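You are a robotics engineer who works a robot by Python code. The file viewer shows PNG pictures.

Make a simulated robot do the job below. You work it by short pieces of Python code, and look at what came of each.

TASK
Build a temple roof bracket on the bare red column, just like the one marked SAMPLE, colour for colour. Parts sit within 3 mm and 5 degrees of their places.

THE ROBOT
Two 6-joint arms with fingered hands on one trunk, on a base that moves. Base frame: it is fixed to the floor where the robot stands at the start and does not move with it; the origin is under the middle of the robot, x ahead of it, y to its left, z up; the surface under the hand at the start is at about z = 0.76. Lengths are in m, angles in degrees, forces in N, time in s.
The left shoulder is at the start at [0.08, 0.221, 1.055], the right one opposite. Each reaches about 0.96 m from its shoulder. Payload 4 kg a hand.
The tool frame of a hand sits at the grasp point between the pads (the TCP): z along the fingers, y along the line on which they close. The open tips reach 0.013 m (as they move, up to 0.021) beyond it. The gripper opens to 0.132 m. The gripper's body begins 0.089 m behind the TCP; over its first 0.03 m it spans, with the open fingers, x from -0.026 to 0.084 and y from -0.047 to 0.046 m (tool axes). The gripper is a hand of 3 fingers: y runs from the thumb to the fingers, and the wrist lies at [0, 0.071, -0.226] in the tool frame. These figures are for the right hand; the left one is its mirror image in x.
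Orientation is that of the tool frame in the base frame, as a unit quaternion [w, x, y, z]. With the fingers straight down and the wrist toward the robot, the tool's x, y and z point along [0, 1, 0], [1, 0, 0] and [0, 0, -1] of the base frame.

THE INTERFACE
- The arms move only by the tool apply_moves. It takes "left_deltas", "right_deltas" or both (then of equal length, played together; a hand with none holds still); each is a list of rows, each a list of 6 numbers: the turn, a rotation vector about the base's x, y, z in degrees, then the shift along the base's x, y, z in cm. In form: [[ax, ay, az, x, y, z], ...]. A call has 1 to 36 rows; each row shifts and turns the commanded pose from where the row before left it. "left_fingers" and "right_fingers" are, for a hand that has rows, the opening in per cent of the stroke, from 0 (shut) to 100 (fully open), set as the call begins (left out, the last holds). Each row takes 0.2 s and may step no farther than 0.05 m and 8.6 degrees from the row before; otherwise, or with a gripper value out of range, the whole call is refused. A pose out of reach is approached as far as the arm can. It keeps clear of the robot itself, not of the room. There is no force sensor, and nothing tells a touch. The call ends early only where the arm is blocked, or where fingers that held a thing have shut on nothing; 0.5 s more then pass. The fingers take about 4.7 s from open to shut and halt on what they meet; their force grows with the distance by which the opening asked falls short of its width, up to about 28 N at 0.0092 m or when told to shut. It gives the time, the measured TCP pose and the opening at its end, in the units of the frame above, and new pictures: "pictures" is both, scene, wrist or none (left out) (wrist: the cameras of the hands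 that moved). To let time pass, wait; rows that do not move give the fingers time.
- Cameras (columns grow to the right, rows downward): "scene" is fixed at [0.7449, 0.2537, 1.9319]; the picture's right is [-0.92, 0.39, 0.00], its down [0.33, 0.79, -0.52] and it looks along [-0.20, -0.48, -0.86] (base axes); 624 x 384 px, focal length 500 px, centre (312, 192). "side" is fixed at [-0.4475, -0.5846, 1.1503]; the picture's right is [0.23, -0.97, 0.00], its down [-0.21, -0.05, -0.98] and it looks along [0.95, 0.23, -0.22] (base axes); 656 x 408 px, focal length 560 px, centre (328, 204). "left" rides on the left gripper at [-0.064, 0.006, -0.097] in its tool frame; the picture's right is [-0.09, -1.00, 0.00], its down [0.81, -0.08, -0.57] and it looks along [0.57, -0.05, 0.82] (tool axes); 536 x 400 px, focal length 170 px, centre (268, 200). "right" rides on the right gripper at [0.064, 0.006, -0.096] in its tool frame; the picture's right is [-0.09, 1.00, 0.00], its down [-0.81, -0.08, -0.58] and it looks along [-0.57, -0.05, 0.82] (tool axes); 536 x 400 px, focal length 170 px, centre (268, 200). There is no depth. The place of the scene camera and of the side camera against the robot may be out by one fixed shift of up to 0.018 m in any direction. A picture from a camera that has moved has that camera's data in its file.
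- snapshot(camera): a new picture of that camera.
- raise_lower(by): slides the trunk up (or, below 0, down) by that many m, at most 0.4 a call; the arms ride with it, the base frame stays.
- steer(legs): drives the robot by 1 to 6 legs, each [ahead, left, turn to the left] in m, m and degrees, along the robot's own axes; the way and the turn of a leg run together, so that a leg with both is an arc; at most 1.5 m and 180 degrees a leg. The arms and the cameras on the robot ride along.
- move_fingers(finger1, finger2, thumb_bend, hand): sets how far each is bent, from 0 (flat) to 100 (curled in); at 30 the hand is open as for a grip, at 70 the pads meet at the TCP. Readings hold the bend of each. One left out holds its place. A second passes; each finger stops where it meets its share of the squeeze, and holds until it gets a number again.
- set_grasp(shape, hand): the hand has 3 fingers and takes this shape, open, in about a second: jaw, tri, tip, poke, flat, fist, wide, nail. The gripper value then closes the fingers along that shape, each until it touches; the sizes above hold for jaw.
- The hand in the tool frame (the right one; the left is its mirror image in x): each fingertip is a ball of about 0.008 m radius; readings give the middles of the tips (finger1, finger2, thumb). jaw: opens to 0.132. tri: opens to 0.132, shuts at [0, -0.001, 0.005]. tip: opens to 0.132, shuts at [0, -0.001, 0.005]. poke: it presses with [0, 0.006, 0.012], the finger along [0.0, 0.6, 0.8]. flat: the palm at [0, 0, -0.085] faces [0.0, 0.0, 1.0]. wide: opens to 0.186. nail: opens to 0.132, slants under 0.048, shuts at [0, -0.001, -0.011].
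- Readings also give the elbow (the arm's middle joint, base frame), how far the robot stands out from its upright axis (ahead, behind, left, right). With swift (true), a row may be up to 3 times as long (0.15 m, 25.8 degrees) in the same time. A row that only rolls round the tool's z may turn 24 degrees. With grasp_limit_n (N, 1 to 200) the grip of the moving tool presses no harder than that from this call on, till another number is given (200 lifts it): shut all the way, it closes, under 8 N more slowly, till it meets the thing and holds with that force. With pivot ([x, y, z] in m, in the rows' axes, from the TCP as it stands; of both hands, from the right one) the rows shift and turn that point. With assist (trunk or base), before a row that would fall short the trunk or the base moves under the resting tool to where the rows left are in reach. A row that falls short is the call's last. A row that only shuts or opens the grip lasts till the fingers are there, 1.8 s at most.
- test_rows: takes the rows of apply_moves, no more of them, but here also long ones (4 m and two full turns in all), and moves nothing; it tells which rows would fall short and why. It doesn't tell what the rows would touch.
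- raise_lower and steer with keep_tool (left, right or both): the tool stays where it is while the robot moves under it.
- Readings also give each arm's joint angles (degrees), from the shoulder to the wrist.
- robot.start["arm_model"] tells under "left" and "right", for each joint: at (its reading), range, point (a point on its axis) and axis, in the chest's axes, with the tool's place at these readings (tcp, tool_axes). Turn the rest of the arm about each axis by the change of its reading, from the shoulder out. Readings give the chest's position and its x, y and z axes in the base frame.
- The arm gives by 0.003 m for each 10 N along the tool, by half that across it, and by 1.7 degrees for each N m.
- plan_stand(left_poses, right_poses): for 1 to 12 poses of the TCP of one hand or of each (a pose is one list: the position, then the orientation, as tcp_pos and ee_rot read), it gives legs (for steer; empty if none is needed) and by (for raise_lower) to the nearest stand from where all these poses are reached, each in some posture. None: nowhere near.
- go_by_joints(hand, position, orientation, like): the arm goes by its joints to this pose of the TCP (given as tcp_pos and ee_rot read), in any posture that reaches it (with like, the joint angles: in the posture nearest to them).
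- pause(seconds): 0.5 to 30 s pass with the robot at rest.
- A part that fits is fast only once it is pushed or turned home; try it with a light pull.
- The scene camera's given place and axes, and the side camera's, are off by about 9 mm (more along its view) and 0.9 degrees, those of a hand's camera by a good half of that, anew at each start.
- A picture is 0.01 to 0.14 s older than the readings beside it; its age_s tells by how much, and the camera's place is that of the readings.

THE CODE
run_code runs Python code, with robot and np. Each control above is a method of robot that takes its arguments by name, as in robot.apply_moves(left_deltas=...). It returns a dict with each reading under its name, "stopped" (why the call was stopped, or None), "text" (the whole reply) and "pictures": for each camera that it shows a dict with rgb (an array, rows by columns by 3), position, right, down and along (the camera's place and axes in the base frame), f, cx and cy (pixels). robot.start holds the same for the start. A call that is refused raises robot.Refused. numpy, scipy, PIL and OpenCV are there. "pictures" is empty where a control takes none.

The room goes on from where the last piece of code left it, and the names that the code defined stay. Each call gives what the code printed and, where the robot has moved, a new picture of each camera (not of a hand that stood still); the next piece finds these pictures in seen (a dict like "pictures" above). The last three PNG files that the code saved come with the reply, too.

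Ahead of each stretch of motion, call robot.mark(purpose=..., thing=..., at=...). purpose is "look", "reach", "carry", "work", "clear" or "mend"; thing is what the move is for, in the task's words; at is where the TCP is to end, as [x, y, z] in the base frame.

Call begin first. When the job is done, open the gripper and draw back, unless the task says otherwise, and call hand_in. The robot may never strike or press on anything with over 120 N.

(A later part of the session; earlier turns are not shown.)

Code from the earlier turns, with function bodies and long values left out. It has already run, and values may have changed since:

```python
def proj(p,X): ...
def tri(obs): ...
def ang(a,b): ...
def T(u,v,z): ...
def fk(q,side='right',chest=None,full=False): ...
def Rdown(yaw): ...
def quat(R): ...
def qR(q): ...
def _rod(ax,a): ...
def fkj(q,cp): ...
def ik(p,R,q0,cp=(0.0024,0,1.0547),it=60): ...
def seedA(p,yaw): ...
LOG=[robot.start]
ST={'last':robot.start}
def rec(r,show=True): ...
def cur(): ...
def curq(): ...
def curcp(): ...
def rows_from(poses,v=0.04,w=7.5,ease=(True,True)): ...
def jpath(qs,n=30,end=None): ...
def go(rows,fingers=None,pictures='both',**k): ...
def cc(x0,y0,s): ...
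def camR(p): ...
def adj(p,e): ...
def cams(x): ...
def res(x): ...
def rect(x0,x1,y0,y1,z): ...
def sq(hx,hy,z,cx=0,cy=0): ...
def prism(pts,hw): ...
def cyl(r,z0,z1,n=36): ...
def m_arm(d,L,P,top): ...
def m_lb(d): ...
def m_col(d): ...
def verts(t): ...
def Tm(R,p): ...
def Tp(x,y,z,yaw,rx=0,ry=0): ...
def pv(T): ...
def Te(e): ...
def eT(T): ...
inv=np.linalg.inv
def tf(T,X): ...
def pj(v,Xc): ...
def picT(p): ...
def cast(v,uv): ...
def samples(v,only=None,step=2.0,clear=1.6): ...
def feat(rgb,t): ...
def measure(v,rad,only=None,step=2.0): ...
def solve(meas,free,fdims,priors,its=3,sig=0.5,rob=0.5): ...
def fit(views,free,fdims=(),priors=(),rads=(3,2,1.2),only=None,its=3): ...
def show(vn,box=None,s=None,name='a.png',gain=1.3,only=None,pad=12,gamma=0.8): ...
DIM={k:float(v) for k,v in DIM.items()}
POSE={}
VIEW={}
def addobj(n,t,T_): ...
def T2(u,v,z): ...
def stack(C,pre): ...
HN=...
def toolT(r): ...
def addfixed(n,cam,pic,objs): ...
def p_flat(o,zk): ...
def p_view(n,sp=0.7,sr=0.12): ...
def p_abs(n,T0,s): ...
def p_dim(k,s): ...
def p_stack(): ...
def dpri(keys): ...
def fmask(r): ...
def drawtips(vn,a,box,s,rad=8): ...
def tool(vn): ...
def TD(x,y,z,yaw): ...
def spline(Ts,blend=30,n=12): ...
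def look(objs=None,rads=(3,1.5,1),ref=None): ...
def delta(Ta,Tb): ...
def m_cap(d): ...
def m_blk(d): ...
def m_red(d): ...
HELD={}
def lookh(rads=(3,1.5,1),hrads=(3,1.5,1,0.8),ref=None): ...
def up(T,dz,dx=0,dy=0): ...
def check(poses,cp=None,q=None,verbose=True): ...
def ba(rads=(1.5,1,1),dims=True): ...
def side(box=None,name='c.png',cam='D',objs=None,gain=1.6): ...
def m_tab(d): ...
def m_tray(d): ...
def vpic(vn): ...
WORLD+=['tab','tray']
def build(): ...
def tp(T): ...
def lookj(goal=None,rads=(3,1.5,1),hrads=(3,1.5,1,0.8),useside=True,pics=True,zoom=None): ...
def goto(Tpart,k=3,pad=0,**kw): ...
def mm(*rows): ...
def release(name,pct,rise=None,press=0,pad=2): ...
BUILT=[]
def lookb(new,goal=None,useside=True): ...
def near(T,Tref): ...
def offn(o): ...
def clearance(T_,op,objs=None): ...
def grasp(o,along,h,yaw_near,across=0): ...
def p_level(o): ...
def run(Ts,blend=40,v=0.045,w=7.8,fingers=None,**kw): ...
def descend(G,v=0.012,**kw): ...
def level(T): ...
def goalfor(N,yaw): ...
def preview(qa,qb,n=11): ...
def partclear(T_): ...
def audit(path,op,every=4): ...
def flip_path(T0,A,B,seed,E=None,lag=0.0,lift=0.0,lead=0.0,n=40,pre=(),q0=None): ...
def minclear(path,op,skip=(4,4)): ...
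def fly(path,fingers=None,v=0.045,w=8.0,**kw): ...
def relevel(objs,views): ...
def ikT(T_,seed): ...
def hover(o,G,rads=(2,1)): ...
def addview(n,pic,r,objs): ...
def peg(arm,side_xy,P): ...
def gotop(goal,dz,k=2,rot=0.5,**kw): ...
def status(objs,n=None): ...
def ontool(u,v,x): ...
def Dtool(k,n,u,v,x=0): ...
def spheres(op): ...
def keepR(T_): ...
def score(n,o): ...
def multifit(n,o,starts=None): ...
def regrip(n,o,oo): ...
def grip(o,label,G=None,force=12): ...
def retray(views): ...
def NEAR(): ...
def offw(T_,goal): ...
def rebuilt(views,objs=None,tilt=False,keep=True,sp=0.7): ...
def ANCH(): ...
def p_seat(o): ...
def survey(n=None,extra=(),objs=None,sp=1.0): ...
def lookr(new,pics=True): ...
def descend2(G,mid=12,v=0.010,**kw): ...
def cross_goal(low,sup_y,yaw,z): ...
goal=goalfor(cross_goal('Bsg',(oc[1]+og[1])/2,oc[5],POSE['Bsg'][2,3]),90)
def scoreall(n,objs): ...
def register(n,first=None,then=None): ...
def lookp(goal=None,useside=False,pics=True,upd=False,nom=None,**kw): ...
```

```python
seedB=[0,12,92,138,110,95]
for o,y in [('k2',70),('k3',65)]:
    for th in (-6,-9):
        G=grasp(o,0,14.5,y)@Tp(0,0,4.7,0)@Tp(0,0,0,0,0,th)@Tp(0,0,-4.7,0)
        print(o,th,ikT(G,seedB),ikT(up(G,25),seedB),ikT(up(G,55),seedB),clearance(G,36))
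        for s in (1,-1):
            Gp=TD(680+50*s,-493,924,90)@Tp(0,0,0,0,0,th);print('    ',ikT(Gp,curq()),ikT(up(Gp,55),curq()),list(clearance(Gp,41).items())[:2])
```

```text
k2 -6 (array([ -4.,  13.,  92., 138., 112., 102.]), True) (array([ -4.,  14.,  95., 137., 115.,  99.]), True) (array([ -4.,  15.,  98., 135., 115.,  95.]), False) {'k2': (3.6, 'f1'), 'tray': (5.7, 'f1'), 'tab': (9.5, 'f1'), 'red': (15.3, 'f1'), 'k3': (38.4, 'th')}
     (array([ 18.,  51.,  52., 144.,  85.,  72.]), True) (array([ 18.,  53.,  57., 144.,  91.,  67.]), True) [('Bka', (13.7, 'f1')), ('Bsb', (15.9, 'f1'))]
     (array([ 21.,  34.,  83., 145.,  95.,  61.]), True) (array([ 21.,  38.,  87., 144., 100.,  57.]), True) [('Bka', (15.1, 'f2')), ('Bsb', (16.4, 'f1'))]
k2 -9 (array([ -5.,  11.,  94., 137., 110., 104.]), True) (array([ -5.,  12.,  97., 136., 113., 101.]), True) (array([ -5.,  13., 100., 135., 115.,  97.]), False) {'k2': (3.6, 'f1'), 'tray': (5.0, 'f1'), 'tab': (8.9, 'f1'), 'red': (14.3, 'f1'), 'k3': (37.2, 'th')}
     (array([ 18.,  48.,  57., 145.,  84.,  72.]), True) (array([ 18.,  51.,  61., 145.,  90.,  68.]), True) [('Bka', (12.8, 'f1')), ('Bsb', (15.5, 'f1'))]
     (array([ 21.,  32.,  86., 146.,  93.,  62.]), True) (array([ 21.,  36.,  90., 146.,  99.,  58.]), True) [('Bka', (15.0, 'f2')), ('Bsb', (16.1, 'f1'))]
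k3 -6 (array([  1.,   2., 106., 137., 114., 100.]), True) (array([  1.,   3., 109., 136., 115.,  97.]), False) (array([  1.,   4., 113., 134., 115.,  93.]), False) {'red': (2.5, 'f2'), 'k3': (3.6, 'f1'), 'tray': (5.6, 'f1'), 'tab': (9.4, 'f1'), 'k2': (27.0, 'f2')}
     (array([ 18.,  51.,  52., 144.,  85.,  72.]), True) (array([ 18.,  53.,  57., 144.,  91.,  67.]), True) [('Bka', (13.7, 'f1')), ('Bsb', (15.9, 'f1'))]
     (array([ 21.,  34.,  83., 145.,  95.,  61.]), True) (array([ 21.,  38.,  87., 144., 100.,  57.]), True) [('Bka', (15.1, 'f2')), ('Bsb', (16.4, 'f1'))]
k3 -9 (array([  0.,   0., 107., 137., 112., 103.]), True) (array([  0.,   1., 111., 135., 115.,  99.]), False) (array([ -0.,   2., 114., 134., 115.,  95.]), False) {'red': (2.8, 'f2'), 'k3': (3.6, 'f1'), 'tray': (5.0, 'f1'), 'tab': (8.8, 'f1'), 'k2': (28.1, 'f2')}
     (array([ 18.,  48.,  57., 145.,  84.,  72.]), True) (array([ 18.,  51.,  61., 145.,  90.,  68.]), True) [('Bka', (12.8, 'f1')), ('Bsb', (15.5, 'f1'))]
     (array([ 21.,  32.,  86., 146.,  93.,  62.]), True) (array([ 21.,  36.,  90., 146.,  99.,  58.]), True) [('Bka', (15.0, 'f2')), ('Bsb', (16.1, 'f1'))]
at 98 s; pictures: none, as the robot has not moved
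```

```python
def lean(G,th): return G@Tp(0,0,4.7,0)@Tp(0,0,0,0,0,th)@Tp(0,0,-4.7,0)
G=lean(grasp('k2',0,15,70),-7)
robot.mark(purpose='reach',thing='cream bearing block',at=list(G[:3,3]/1000))
T0=tool(ST['view']);z0=ST['last']['chest position'][2]
r=rec(robot.raise_lower(by=0.05));T0=up(T0,(r['chest position'][2]-z0)*1000);print(tp(T0))
W=[T0,up(T0,-15,-95,85)@Tp(0,0,0,3),lean(up(G,65,8,-12),-3)@Tp(0,0,0,-5),up(G,22)]
b=minclear(spline(W,40),38,(0,0));assert b[0][1][0]>4
r=run(W,blend=40,fingers=28);G=hover('k2',G)
```

```text
#53 t 99.8 stopped None tcp [0.724, -0.4931, 0.9945] rot [-0.009, 0.002, 1.0, 0.019] open 0.0308 q [18.1, 57.3, 0.0, 44.0, 144.0, 89.0, 68.4] chest [0.0038, 0.0003, 1.3652] []
[ 724.06 -493.75  995.77   89.78    1.12   -2.16]
[('k2', (10.5, 'f1')), ('red', (19.9, 'f1')), ('tray', (27.9, 'f1')), ('tab', (31.8, 'f1')), ('Bka', (44.4, 'th'))] []
bad 0 of 56 min [ -4.  12.  43. 136.  89.  65.] max [ 18.  58.  96. 144. 108. 106.] end [ -4.  12.  88. 139. 108. 106.]
10 every row is in reach
#54 t 103.0 stopped None tcp [0.5399, -0.2593, 0.8035] rot [0.06, 0.168, 0.984, -0.009] open 0.0373 q [-4.6, 12.0, 0.0, 88.3, 139.1, 107.9, 106.1] chest [0.0022, 0.0013, 1.3646] ['scene', 'right']
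H54 tool [ 540.37 -259.41  804.76   70.71   -6.91   -0.1 ] vs reading [-0.63  0.06 -1.19  0.03  0.05 -0.08] sd [0.06 0.04 0.04 0.01 0.02 0.01]
{'red': (731, 0.13), 'k2': (110, 0.24), 'k3': (272, 0.17), 'k5': (105, 0.11), 'col': (44, 0.2), 'Xcap': (44, 0.28), 'Xsg': (24, 0.07), 'tab': (102, 0.19), 'Bsb': (4, 0.43)}
part update [-0.24  1.24  0.06 -0.    0.    0.89]
tool in grasp frame [ -0.92   0.56 -20.2    0.01   0.09   0.96] [[0.012, 0.0264, 0.0053], [-0.0117, 0.0267, 0.0048], [0.0003, -0.0279, 0.0036]]
at 103 s; pictures: scene, right, left, side, a.png
```

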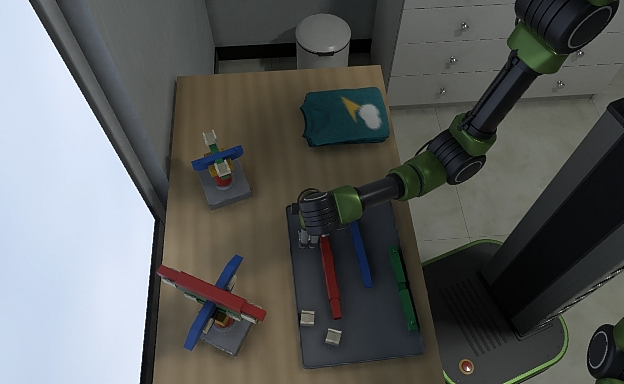

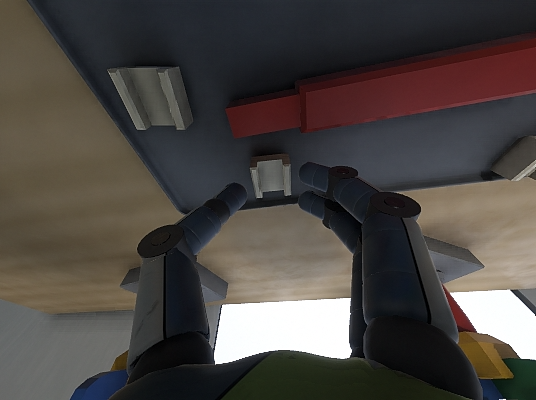

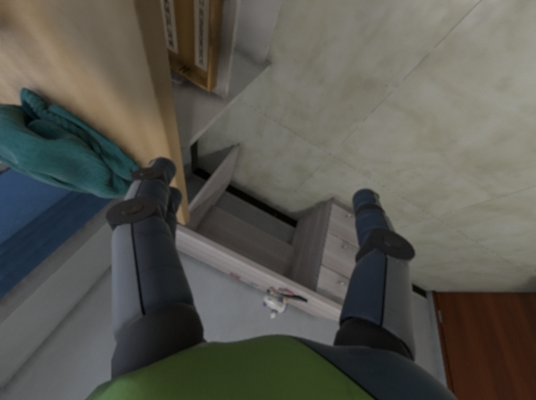

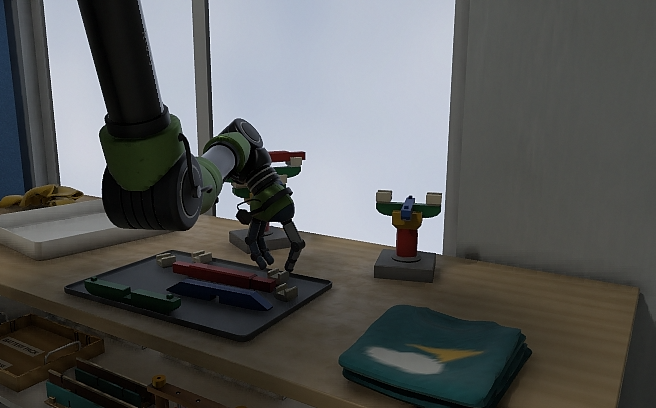

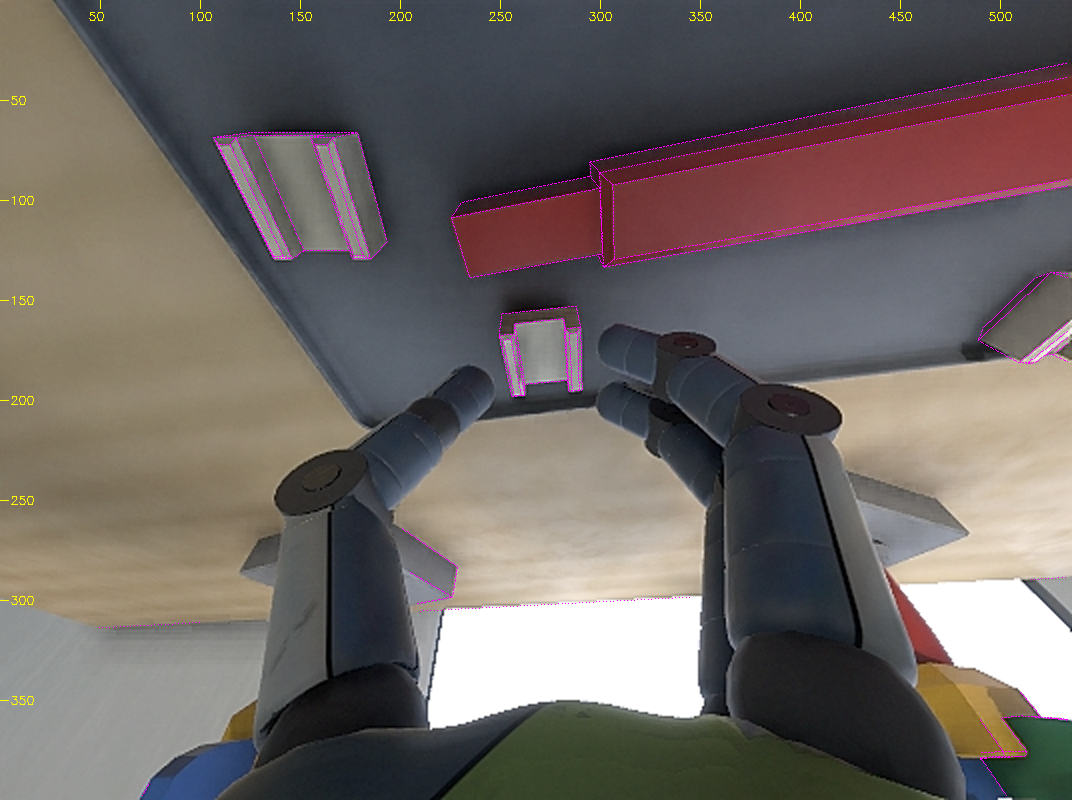

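```python
r=descend2(G);n=look();e=eT(inv(G)@tool(n));print(e)
assert np.abs(e[:3]).max()<3.5
G2=keepR(G);G2[2,3]=tool(n)[2,3]
n=grip('k2','cream bearing block',G2 if np.abs(e[:2]).max()>1.1 else None,force=9)
```

```text
#55 t 104.3 stopped None tcp [0.5433, -0.2613, 0.7839] rot [0.061, 0.161, 0.985, -0.011] open 0.0373 q [-4.2, 11.9, 0.0, 84.9, 139.4, 104.4, 107.5] chest [0.0023, 0.0013, 1.3646] ['scene', 'right']
H55 tool [ 543.31 -262.14  783.45   71.59   -7.34   -0.03] vs reading [-0.22 -0.8   0.48 -0.16 -0.24 -0.15] sd [0.05 0.04 0.04 0.01 0.02 0.01]
{'red': (689, 0.37), 'k2': (143, 0.57), 'k3': (238, 0.49), 'k5': (27, 0.24), 'col': (32, 0.37), 'Xcol': (4, 0.21), 'Xcap': (60, 0.47), 'tab': (103, 0.2)}
[-1.9403 -1.1076  1.3983 -0.0227 -0.3461  0.0662]
#56 t 105.2 stopped None tcp [0.5421, -0.2607, 0.785] rot [0.061, 0.16, 0.985, -0.011] open 0.0265 q [-4.5, 11.6, 0.0, 85.4, 139.4, 104.7, 107.6] chest [0.0021, 0.0013, 1.3646] ['scene', 'right']
[[0.0129, 0.0192, 0.0059], [-0.0122, 0.0208, 0.0046], [0.0006, -0.0251, 0.0032]]
H56 tool [ 542.47 -259.67  784.47   71.27   -7.27    0.15] vs reading [ 0.04  1.09  0.52  0.06 -0.16  0.26] sd [0.08 0.05 0.05 0.02 0.02 0.01]
{'red': (125, 0.57), 'k3': (235, 0.41), 'k5': (34, 0.39), 'col': (30, 0.18), 'Xcol': (2, 1.04), 'Xcap': (62, 0.17), 'Xsg': (2, 0.68), 'tab': (101, 0.16)}
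scores [0.57, 0.57, 0.58, 0.46, 0.74, 0.75, 0.56]
moved [ 0.15 -0.26 -0.59 -0.12 -0.13  0.99] sd [0.39 0.32 0.45 0.84 0.49 0.45] {('H56', 'k2@56'): (144, 0.13)} tcp in part [-0.1  1.2 20.1]
at 105 s; pictures: scene, right, side, a.png
```

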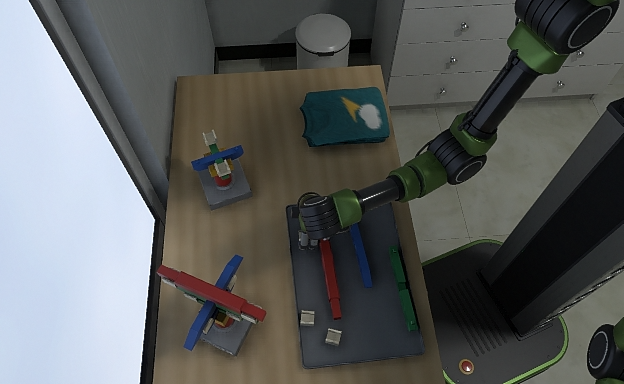

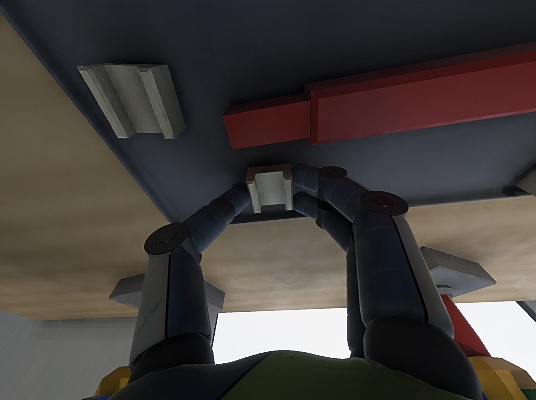

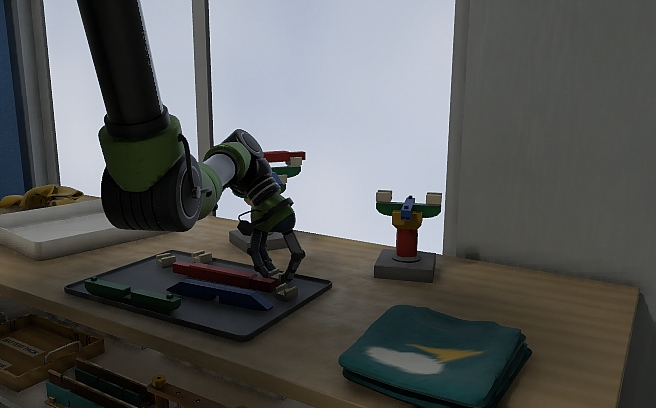

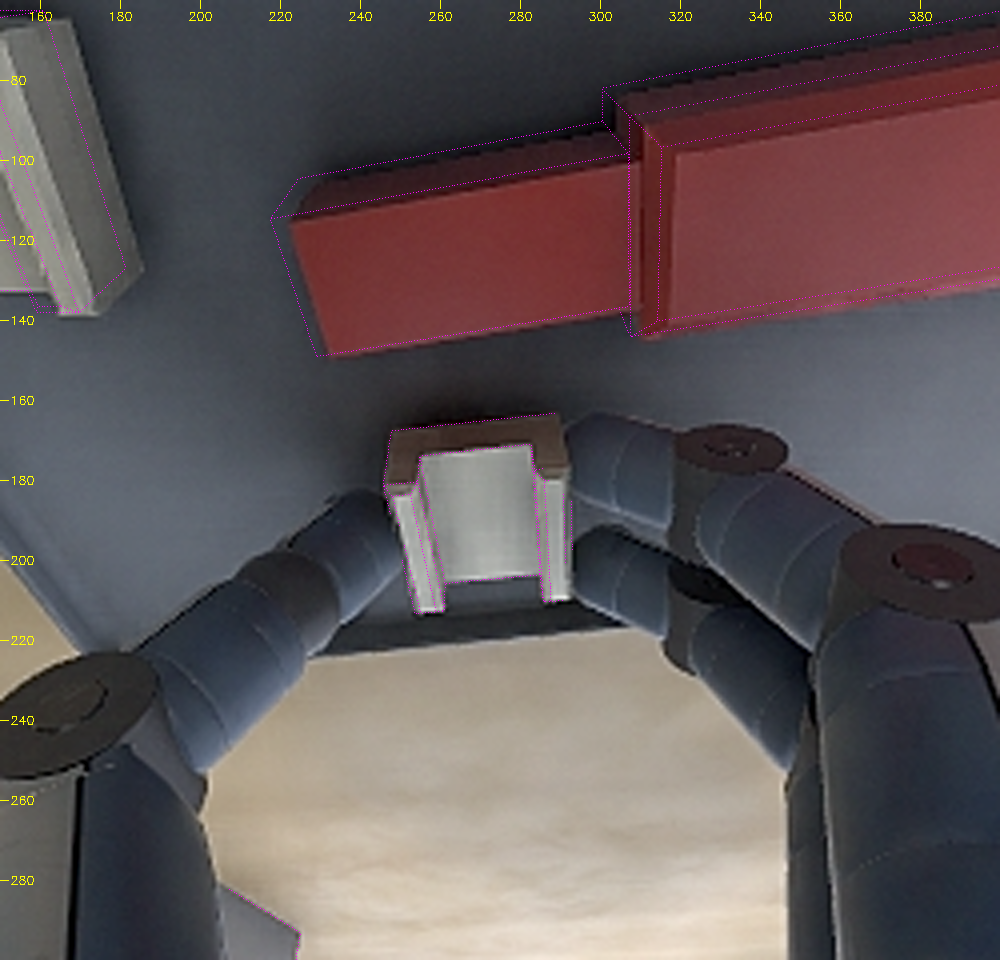

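```python
def register(n,first=None,then=None):
    first=first or ANCH();then=then or NEAR();v=VIEW[n];A=v['given']@POSE['HE'];B=v['tool']@HN@POSE['HE'];M=A@Te(eT(inv(A)@B)/2);res=[]
    held=HELD.get('obj') if HELD.get('obj') in v['objs'] else None
    for i,T_ in enumerate([POSE[n].copy(),B,M,M]+[M@Te(np.array(e+(0,0,0),float)*1.3) for e in [(1,0,0),(-1,0,0),(0,1,0),(0,-1,0)]]):
        POSE[n]=T_
        for objs,rads in ((first,(7,4,2.5,1.5) if i==3 else (3,1.5)),(then,(1.2,0.9))):
            if held: POSE[held]=tool(n)@HELD['T']
            fit([n],[n],[],[p_view(n)],rads=rads,only=objs,its=2)
        if held: POSE[held]=tool(n)@HELD['T']
        res.append((scoreall(n,then),POSE[n].copy()))
    POSE[n]=max(res,key=lambda r:r[0])[1]
    if held: POSE[held]=tool(n)@HELD['T']
    print(n,'reg',[round(r[0],2) for r in res],'tool',tp(tool(n)),'vs reading',eT(inv(v['tool'])@tool(n)).round(2))
def look(objs=None,ref=None):
    r=ST['last'];n='H%d'%(len(LOG)-1);pic=robot.snapshot(camera='right')['pictures']['right']
    addview(n,pic,r,WORLD if objs is None else objs);ST['view']=n;ref=ref or list(WORLD);register(n,ref,ref);return n
register('H56',WORLD,WORLD)
goal=goalfor(peg('Bsb',(1,0),DIM['sP']),90);G=goal@inv(HELD['T']);print(tp(G))
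robot.mark(purpose='carry',thing='cream bearing block',at=list(G[:3,3]/1000))
T0=tool(ST['view']);W=[T0,up(T0,50),up(G,60,-50,60),up(G,55),up(G,15)]
b=minclear(spline(W,30),28,(11,6));assert b[0][1][0]>8
r=run(W,blend=30);n=lookp(goal,useside=True,upd=True)
```

```text
H56 reg [0.42, 0.7, 0.35, 0.7, 0.22, 0.7, 0.25, 0.48] tool [ 540.79 -260.98  785.39   71.54   -7.1     0.14] vs reading [ 1.1  -0.69 -0.53  0.02  0.01 -0.01]
[ 729.68 -491.82  925.19   88.97   -7.14    0.03]
[('Bka', (18.5, 'part')), ('Bsb', (20.2, 'part')), ('red', (21.4, 'f1')), ('tray', (31.7, 'f1')), ('Bkb', (32.8, 'th'))] [('Xlb', (115.6, 'f2'))]
bad 0 of 78 min [ -4.  12.  49. 137.  81.  69.] max [ 18.  50.  92. 144. 110. 108.] end [ 18.  50.  49. 143.  81.  76.]
11 every row is in reach
#57 t 108.6 stopped None tcp [0.7296, -0.4932, 0.9385] rot [0.063, 0.008, 0.998, 0.001] open 0.0265 q [18.1, 48.8, 0.0, 50.5, 143.8, 81.1, 75.5] chest [0.0043, 0.0008, 1.3655] ['scene', 'right']
slip in hand [ 0.28  0.45 -0.13 -0.17  0.17  0.15] sd [0.3  0.24 0.32 0.64 0.41 0.33] 
H57 reg [0.68, 0.68, 0.68, 0.68, 0.68, 0.68, 0.46, 0.68] tool [ 729.08 -493.35  938.28   88.95   -7.14   -0.11] vs reading [ 0.54 -0.16  0.15  0.08  0.08  0.13]
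   Bcap off nominal [-0.1   0.   -0.03  0.01 -0.    1.14] change [ 0.11 -0.05 -0.04 -0.  ] sd [0.09 0.1  0.08]
   Bsg off nominal [-0.32 -0.49 -0.06  0.01  0.    1.11] change [ 0.12 -0.    0.01  0.01] sd [0.3  0.1  0.08]
   Bkb off nominal [ 0.77 -0.61 -0.14  0.01  0.    0.18] change [ 0.14 -0.08  0.01 -0.02] sd [0.1  0.11 0.13]
   Bka off nominal [-1.24 -0.65 -0.09 -0.   -0.01  1.25] change [ 0.13 -0.    0.04  0.01] sd [0.1 0.1 0.1]
   Bsb off nominal [-1.02 -0.34 -0.02  0.01 -0.    0.99] change [-0.04 -0.04  0.02 -0.  ] sd [0.39 0.09 0.07]
  scores {'Bcap': 0.52, 'Bsg': 0.72, 'Bkb': 0.59, 'Bka': 0.73, 'Bsb': 0.73}
part - goal (base axes) [-0.19 -1.03 12.94 -0.04  0.19  0.13] score 0.74
part - goal, with side  [-0.32 -1.02 13.07 -0.02  0.31  0.11] (28, 0.12)
at 109 s; pictures: scene, right, side, a.png, b.png
```

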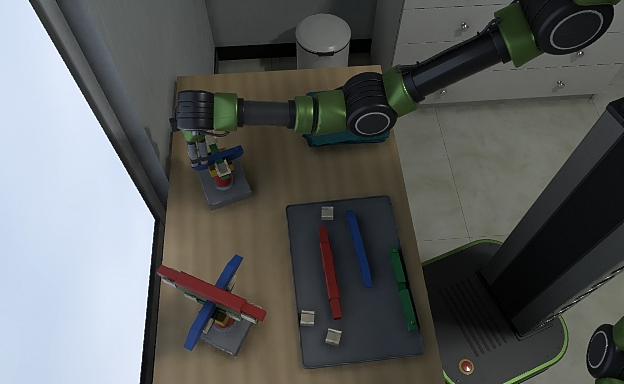

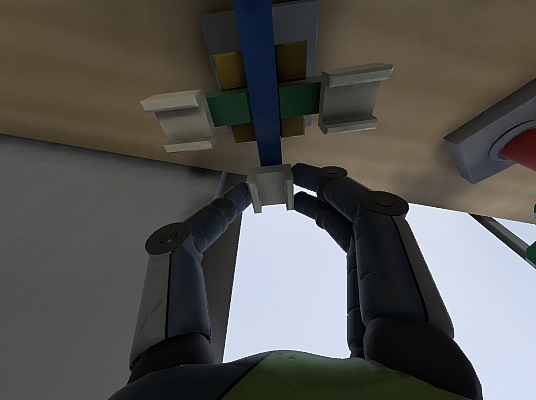

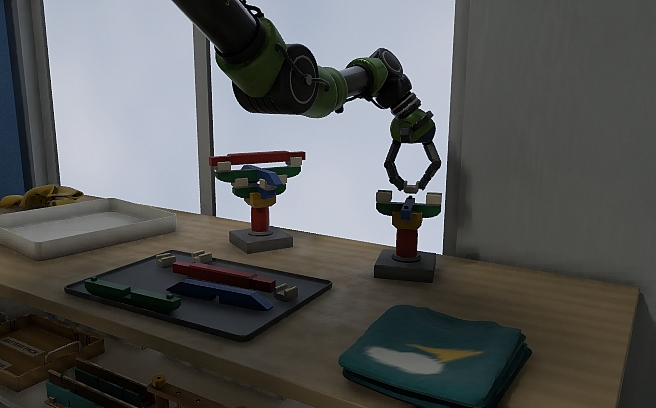

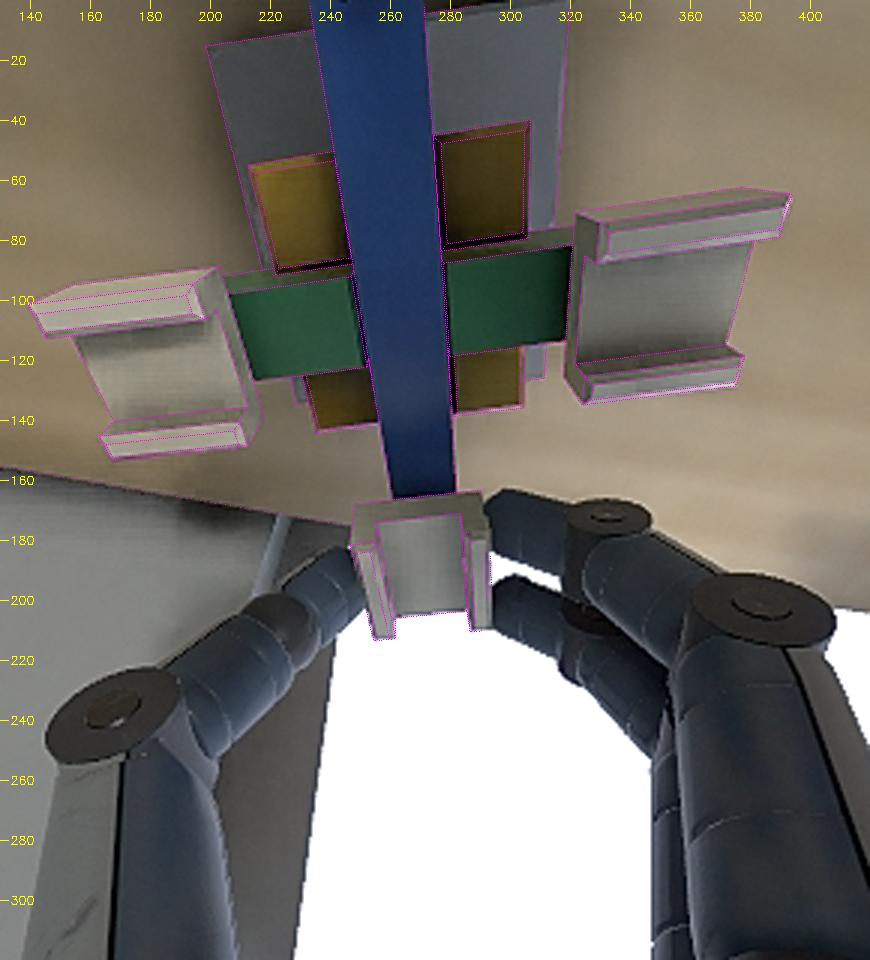

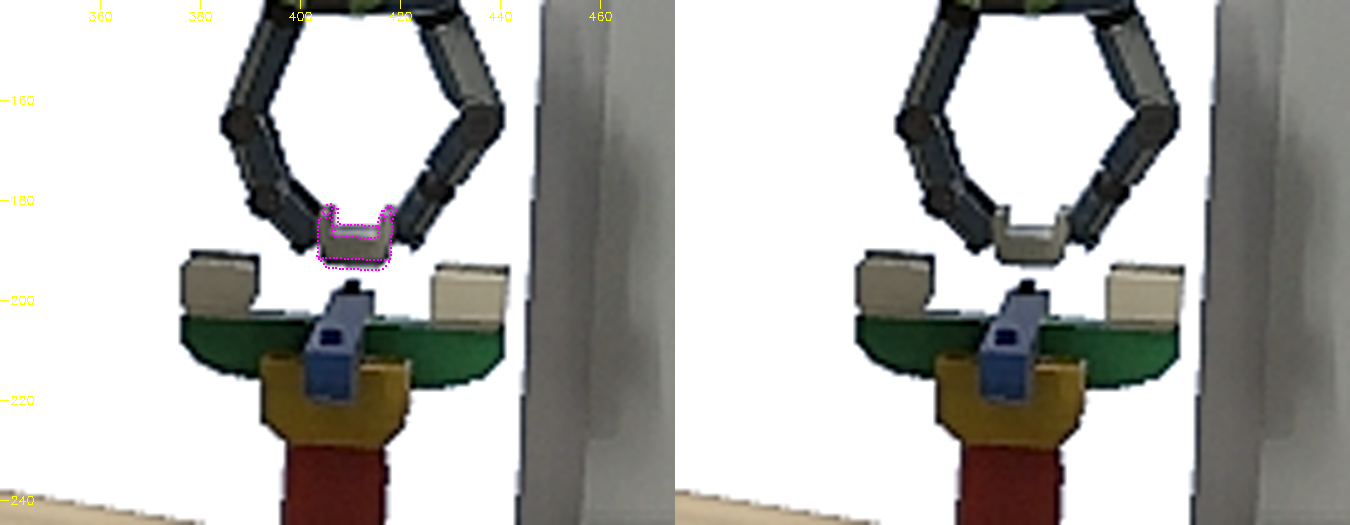

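```python
POSE['Bsb']=up(POSE['Bsb'],0,0.4,0);goal=goalfor(peg('Bsb',(1,0),DIM['sP']),90)
r=go(mm((0.3,0.5,-1.5),(0,0,-2.2),(0,0,-1.3)));n=lookp(goal,useside=True,pics=False)
```

```text
#58 t 109.5 stopped None tcp [0.7303, -0.4916, 0.9331] rot [0.063, 0.008, 0.998, 0.001] open 0.0265 q [17.9, 48.9, 0.0, 49.6, 143.6, 80.6, 76.1] chest [0.0043, 0.0008, 1.3655] ['scene', 'right']
slip in hand [ 0.46 -0.12 -0.47 -0.38 -0.35 -0.2 ] sd [0.3  0.26 0.33 0.69 0.42 0.34] 
H58 reg [0.68, 0.68, 0.68, 0.68, 0.54, 0.68, 0.68, 0.45] tool [ 730.49 -491.51  934.32   88.96   -7.1    -0.11] vs reading [-0.34  0.1  -1.18  0.07  0.12  0.13]
part - goal (base axes) [ 1.3   0.67  8.6  -0.39 -0.03 -0.08] score 0.77
part - goal, with side  [ 1.08  0.71  8.84 -0.28  0.2  -0.04] (29, 0.13)
at 109 s; pictures: scene, right, side
```

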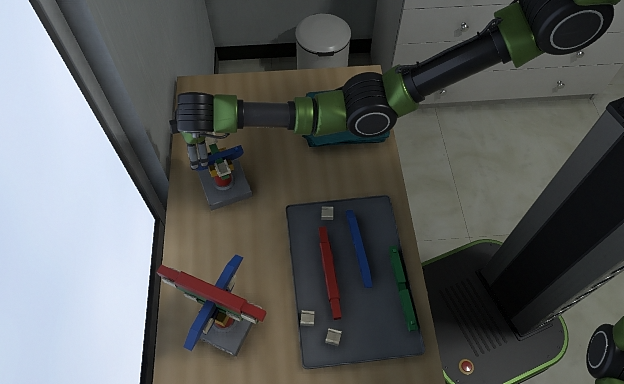

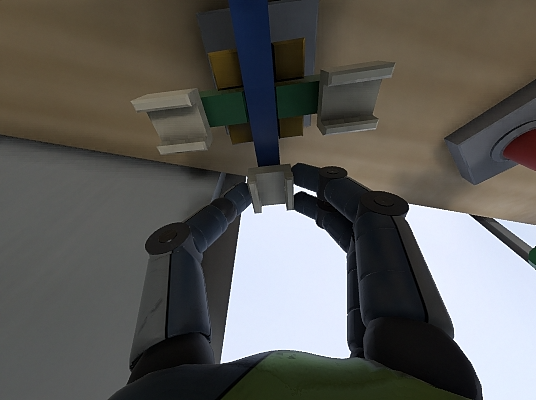

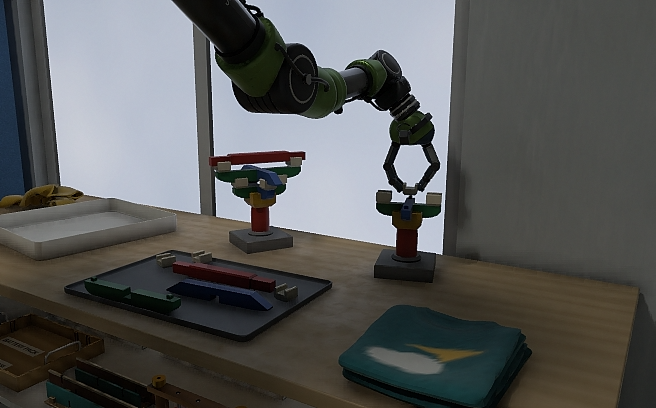

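```python
r=go(mm((-0.8,-0.9,-0.4),(0,0,-1.0),(0,0,-1.4)));n=lookp(goal,useside=True,pics=False,upd=True,objs=['Bsb'])
```

```text
#59 t 110.4 stopped None tcp [0.7284, -0.4917, 0.9315] rot [0.063, 0.008, 0.998, 0.001] open 0.0265 q [18.0, 48.5, 0.0, 49.9, 143.6, 80.4, 76.1] chest [0.0043, 0.0008, 1.3655] ['scene', 'right']
slip in hand [ 0.19 -0.04 -0.22 -0.14 -0.16 -0.03] sd [0.3  0.25 0.34 0.68 0.41 0.35] 
H59 reg [0.68, 0.68, 0.68, 0.68, 0.68, 0.68, 0.68, 0.46] tool [ 728.68 -491.81  931.56   88.95   -7.11   -0.11] vs reading [-0.28 -0.1  -0.02  0.08  0.11  0.13]
   Bcap off nominal [-0.07 -0.01 -0.08  0.01 -0.    1.12] change [ 0.02 -0.01 -0.05 -0.03] sd [0.1  0.1  0.09]
   Bsg off nominal [-0.29 -0.56 -0.08  0.01  0.    1.11] change [ 0.03 -0.07 -0.02  0.  ] sd [0.21 0.1  0.07]
   Bkb off nominal [ 0.79 -0.65 -0.16  0.02  0.01  0.21] change [ 0.02 -0.04 -0.02  0.03] sd [0.1  0.11 0.12]
   Bka off nominal [-1.22 -0.63 -0.08 -0.01 -0.01  1.27] change [0.02 0.02 0.01 0.02] sd [0.1 0.1 0.1]
   Bsb off nominal [-0.73 -0.36  0.01  0.01 -0.    1.02] change [-0.01 -0.03  0.01 -0.02] sd [0.39 0.09 0.07]
  scores {'Bcap': 0.49, 'Bsg': 0.73, 'Bkb': 0.62, 'Bka': 0.71, 'Bsb': 0.74}
part - goal (base axes) [-0.54  0.36  5.88 -0.41  0.03 -0.07] score 0.78
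part - goal, with side  [-0.71  0.45  6.09 -0.16  0.12  0.  ] (27, 0.16)
at 110 s; pictures: scene, side
```

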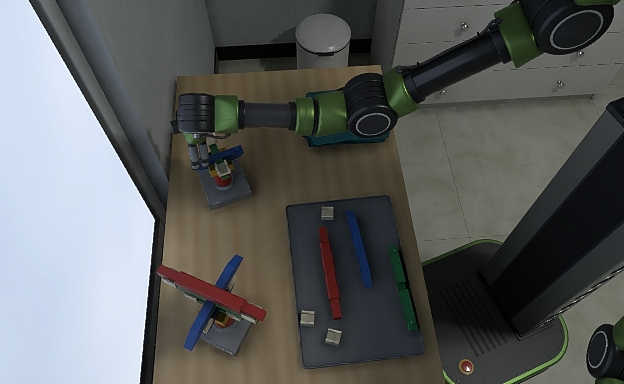

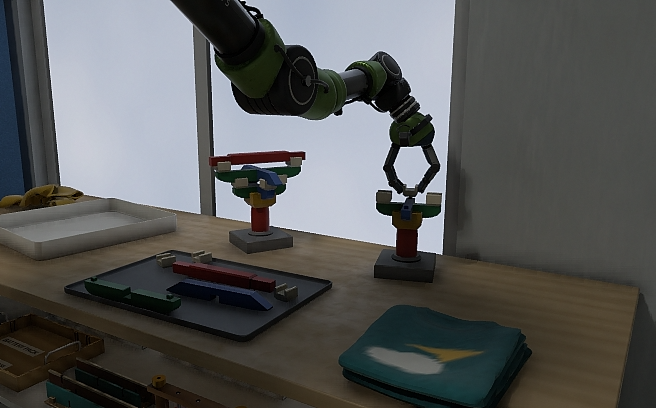

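```python
r=go(mm((0.4,-0.6,-0.3),(0,-0.2,-1.5),(0,-0.2,-1.9),(0,0,-1.6)));n=lookp(goal,useside=True,upd=True,nom='Bkc')
```

```text
#60 t 111.5 stopped None tcp [0.7306, -0.4926, 0.9268] rot [0.063, 0.008, 0.998, 0.001] open 0.0265 q [18.0, 49.0, 0.0, 48.1, 143.5, 79.4, 76.8] chest [0.0044, 0.0008, 1.3655] ['scene', 'right']
slip in hand [-0.14  0.01 -0.01 -0.    0.41 -0.03] sd [0.29 0.24 0.32 0.63 0.4  0.34] 
H60 reg [0.59, 0.59, 0.59, 0.59, 0.54, 0.59, 0.44, 0.58] tool [ 730.71 -492.91  927.1    89.12   -7.09   -0.17] vs reading [-0.15 -0.31 -0.28 -0.01  0.14 -0.03]
   Bcap off nominal [-0.07  0.02 -0.07  0.01 -0.    0.83] change [ 0.    0.03  0.02 -0.28] sd [0.1  0.09 0.07]
   Bsg off nominal [-0.26 -1.63 -0.07 -0.    0.01  0.81] change [ 0.02  0.07  0.   -0.02] sd [0.12 0.11 0.07]
   Bkb off nominal [ 0.58 -0.66 -0.15  0.02  0.01 -0.06] change [ 0.01  0.05  0.04 -0.02] sd [0.1  0.12 0.11]
   Bka off nominal [-0.94 -0.6  -0.08 -0.01 -0.01  0.92] change [ 0.03  0.13  0.05 -0.02] sd [0.1  0.11 0.09]
   Bsb off nominal [-0.7  -0.33  0.01  0.01 -0.01  0.68] change [ 0.01  0.09  0.02 -0.01] sd [0.39 0.09 0.07]
  scores {'Bcap': 0.53, 'Bsg': 0.73, 'Bkb': 0.64, 'Bka': 0.71, 'Bsb': 0.82}
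part - goal (base axes) [ 1.2  -0.69  1.68 -0.16  0.58 -0.01] score 0.76
part - goal, with side  [ 1.21 -0.68  1.67 -0.14  0.56 -0.01] (27, 0.16)
part - nominal [ 0.58 -0.15  1.66 -0.13  0.56  0.98]
at 111 s; pictures: scene, right, side, a.png, b.png
```

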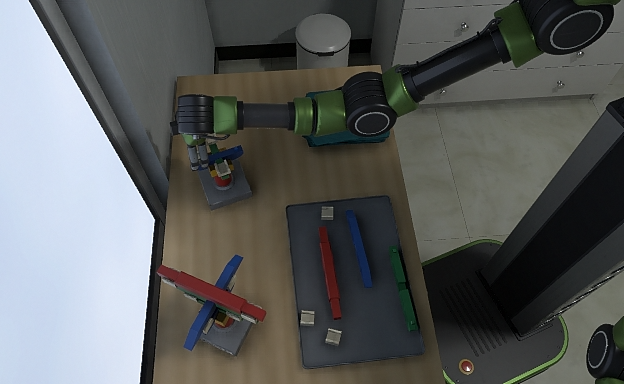

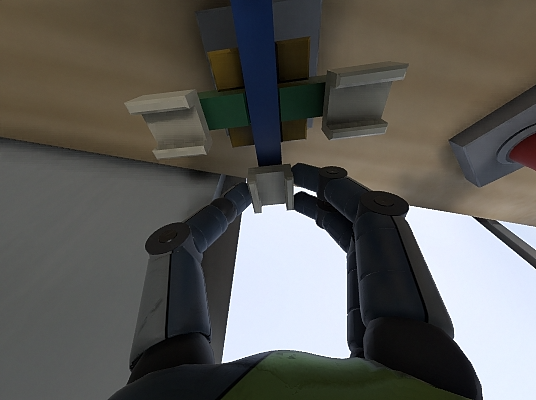

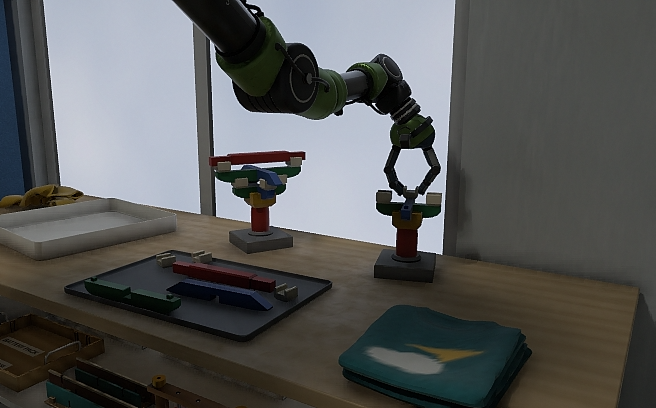

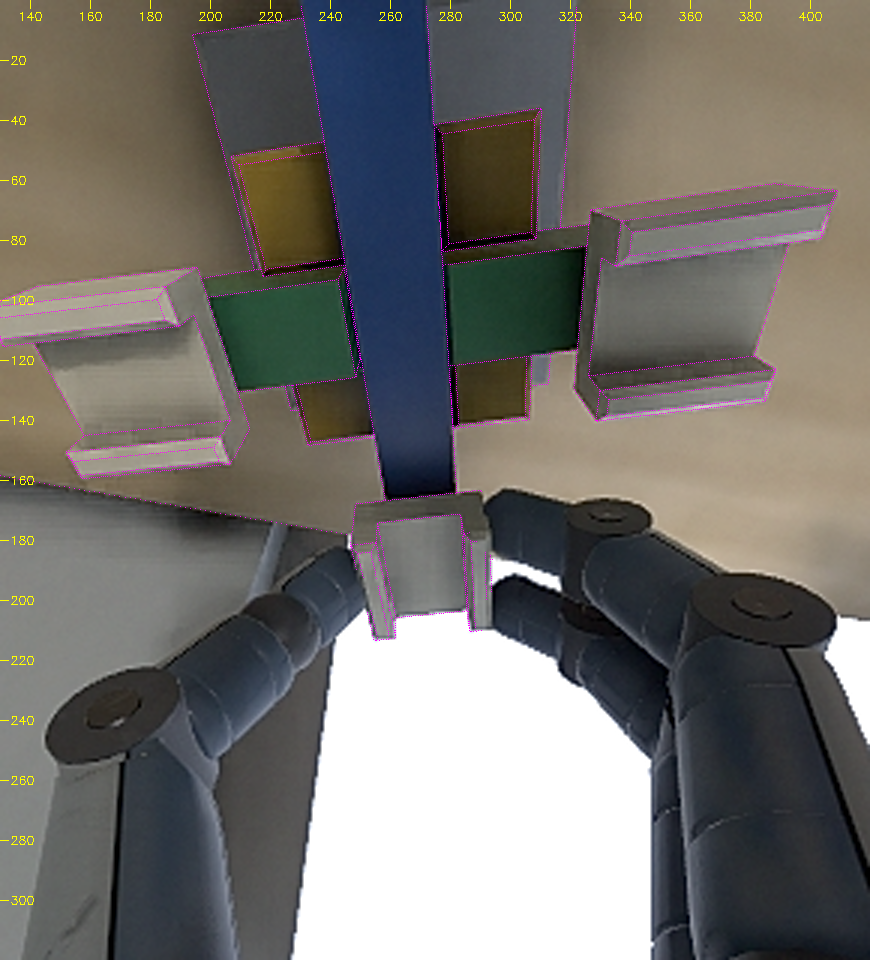

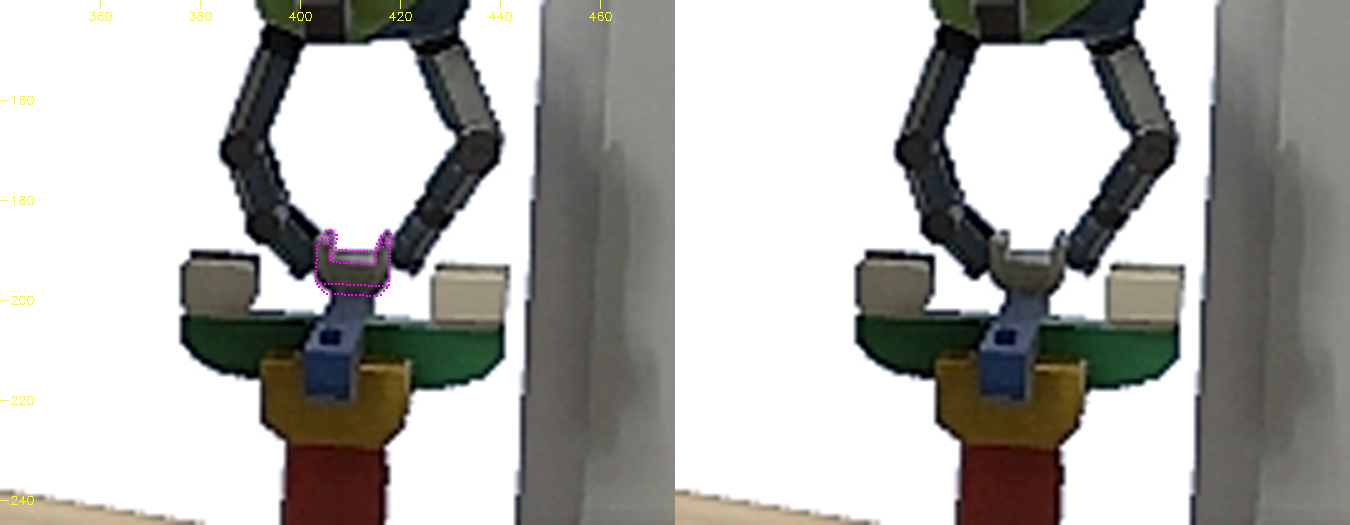

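```python
ENDS={'Bsg':('Bka','Bkb'),'Bsb':('Bkc','Bkd'),'Blg':('Bke','Bkf')}
def tidy():
    for a,(p,q) in ENDS.items():
        if p in BUILT and q in BUILT:
            m=tf(inv(POSE[a]),(POSE[p][:3,3]+POSE[q][:3,3])/2);POSE[a]=POSE[a]@Tp(m[0],0,0,0)
def survey(n=None,extra=(),objs=None,sp=1.0):
    n=n or ST['view'];k='D'+n[1:];VIEW[k]['skip']=[x for x in VIEW[k]['objs'] if x not in BUILT]
    fit([n],[n],[],[p_view(n)],rads=(1.5,1),only=ANCH())
    if HELD and n==ST['view']: POSE[HELD['obj']]=tool(n)@HELD['T']
    for o in objs or BUILT[1:]:
        if len(samples(VIEW[n],[o])[0])<15: continue
        P0=POSE[o].copy();res=[];lock=o in ENDS and all(x in BUILT for x in ENDS[o])
        for e in [(0,0),(0,1),(0,-1)]+([] if lock else [(1,0),(-1,0)]):
            POSE[o]=P0@Tp(*e,0,0);fit([n,k],[o],[],[p_seat(o),p_abs(o,P0,[0.05 if lock else sp,sp,sp,9,9,2])],only=[o],rads=(2,1.2,0.9),its=2);res.append((score(n,o)+0.01*(e==(0,0)),POSE[o].copy()))
        POSE[o]=max(res,key=lambda r:r[0])[1]
    tidy();rebuilt([n,k]+list(extra),sp=0.3);tidy();print('  scores',{o:round(score(n,o),2) for o in BUILT})
go(mm((0,-0.4,-1.3)),pictures=None);tidy()
r=release('Bkc',31,rise=32,pad=1);n=lookr('Bkc')
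```

```text
#61 t 112.0 stopped None tcp [0.7307, -0.4931, 0.9258] rot [0.063, 0.008, 0.998, 0.001] open 0.0265 q [18.0, 49.1, 0.0, 47.9, 143.5, 79.2, 76.9] chest [0.0043, 0.0009, 1.3655] []
#62 t 114.3 stopped None tcp [0.7301, -0.4932, 0.9578] rot [0.063, 0.008, 0.998, 0.001] open 0.0411 q [18.0, 49.4, 0.0, 52.5, 144.0, 83.2, 74.0] chest [0.0043, 0.0008, 1.3655] ['scene', 'right']
H62 reg [0.68, 0.68, 0.68, 0.68, 0.68, 0.68, 0.68, 0.68] tool [ 730.56 -493.67  957.49   88.96   -7.16   -0.16] vs reading [-0.43 -0.47  0.37  0.03  0.06  0.12]
   Bcap off nominal [-0.06 -0.04 -0.04  0.01 -0.01  0.18] change [ 0.01 -0.07  0.03 -0.65] sd [0.08 0.09 0.09]
   Bsg off nominal [-0.32 -0.66 -0.03  0.   -0.01  0.14] change [-0.01  0.04  0.01 -0.02] sd [0.25 0.08 0.09]
   Bkb off nominal [-0.07 -0.6  -0.09  0.01 -0.   -0.68] change [-0.03  0.02  0.02 -0.03] sd [0.09 0.09 0.15]
   Bka off nominal [-0.4  -0.68 -0.11 -0.   -0.01  0.26] change [-0.    0.11  0.04 -0.02] sd [0.09 0.08 0.13]
   Bsb off nominal [-0.77 -0.31 -0.01  0.01 -0.01 -0.01] change [-0.06  0.06  0.01 -0.02] sd [0.11 0.09 0.08]
   Bkc off nominal [ 0.03 -0.71 -0.11  0.01 -0.    1.06] change [ 0.03  0.04  0.01 -0.01] sd [0.12 0.1  0.33]
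  scores {'Bcap': 0.54, 'Bsg': 0.74, 'Bkb': 0.64, 'Bka': 0.73, 'Bsb': 0.72, 'Bkc': 0.62}
free fit Bkc [ 0.27 -0.73 -0.7  -0.09  0.21  0.97] sd [0.22 0.29 0.28 0.8  0.46 0.43]
at 114 s; pictures: scene, right, side, a.png, b.png
```

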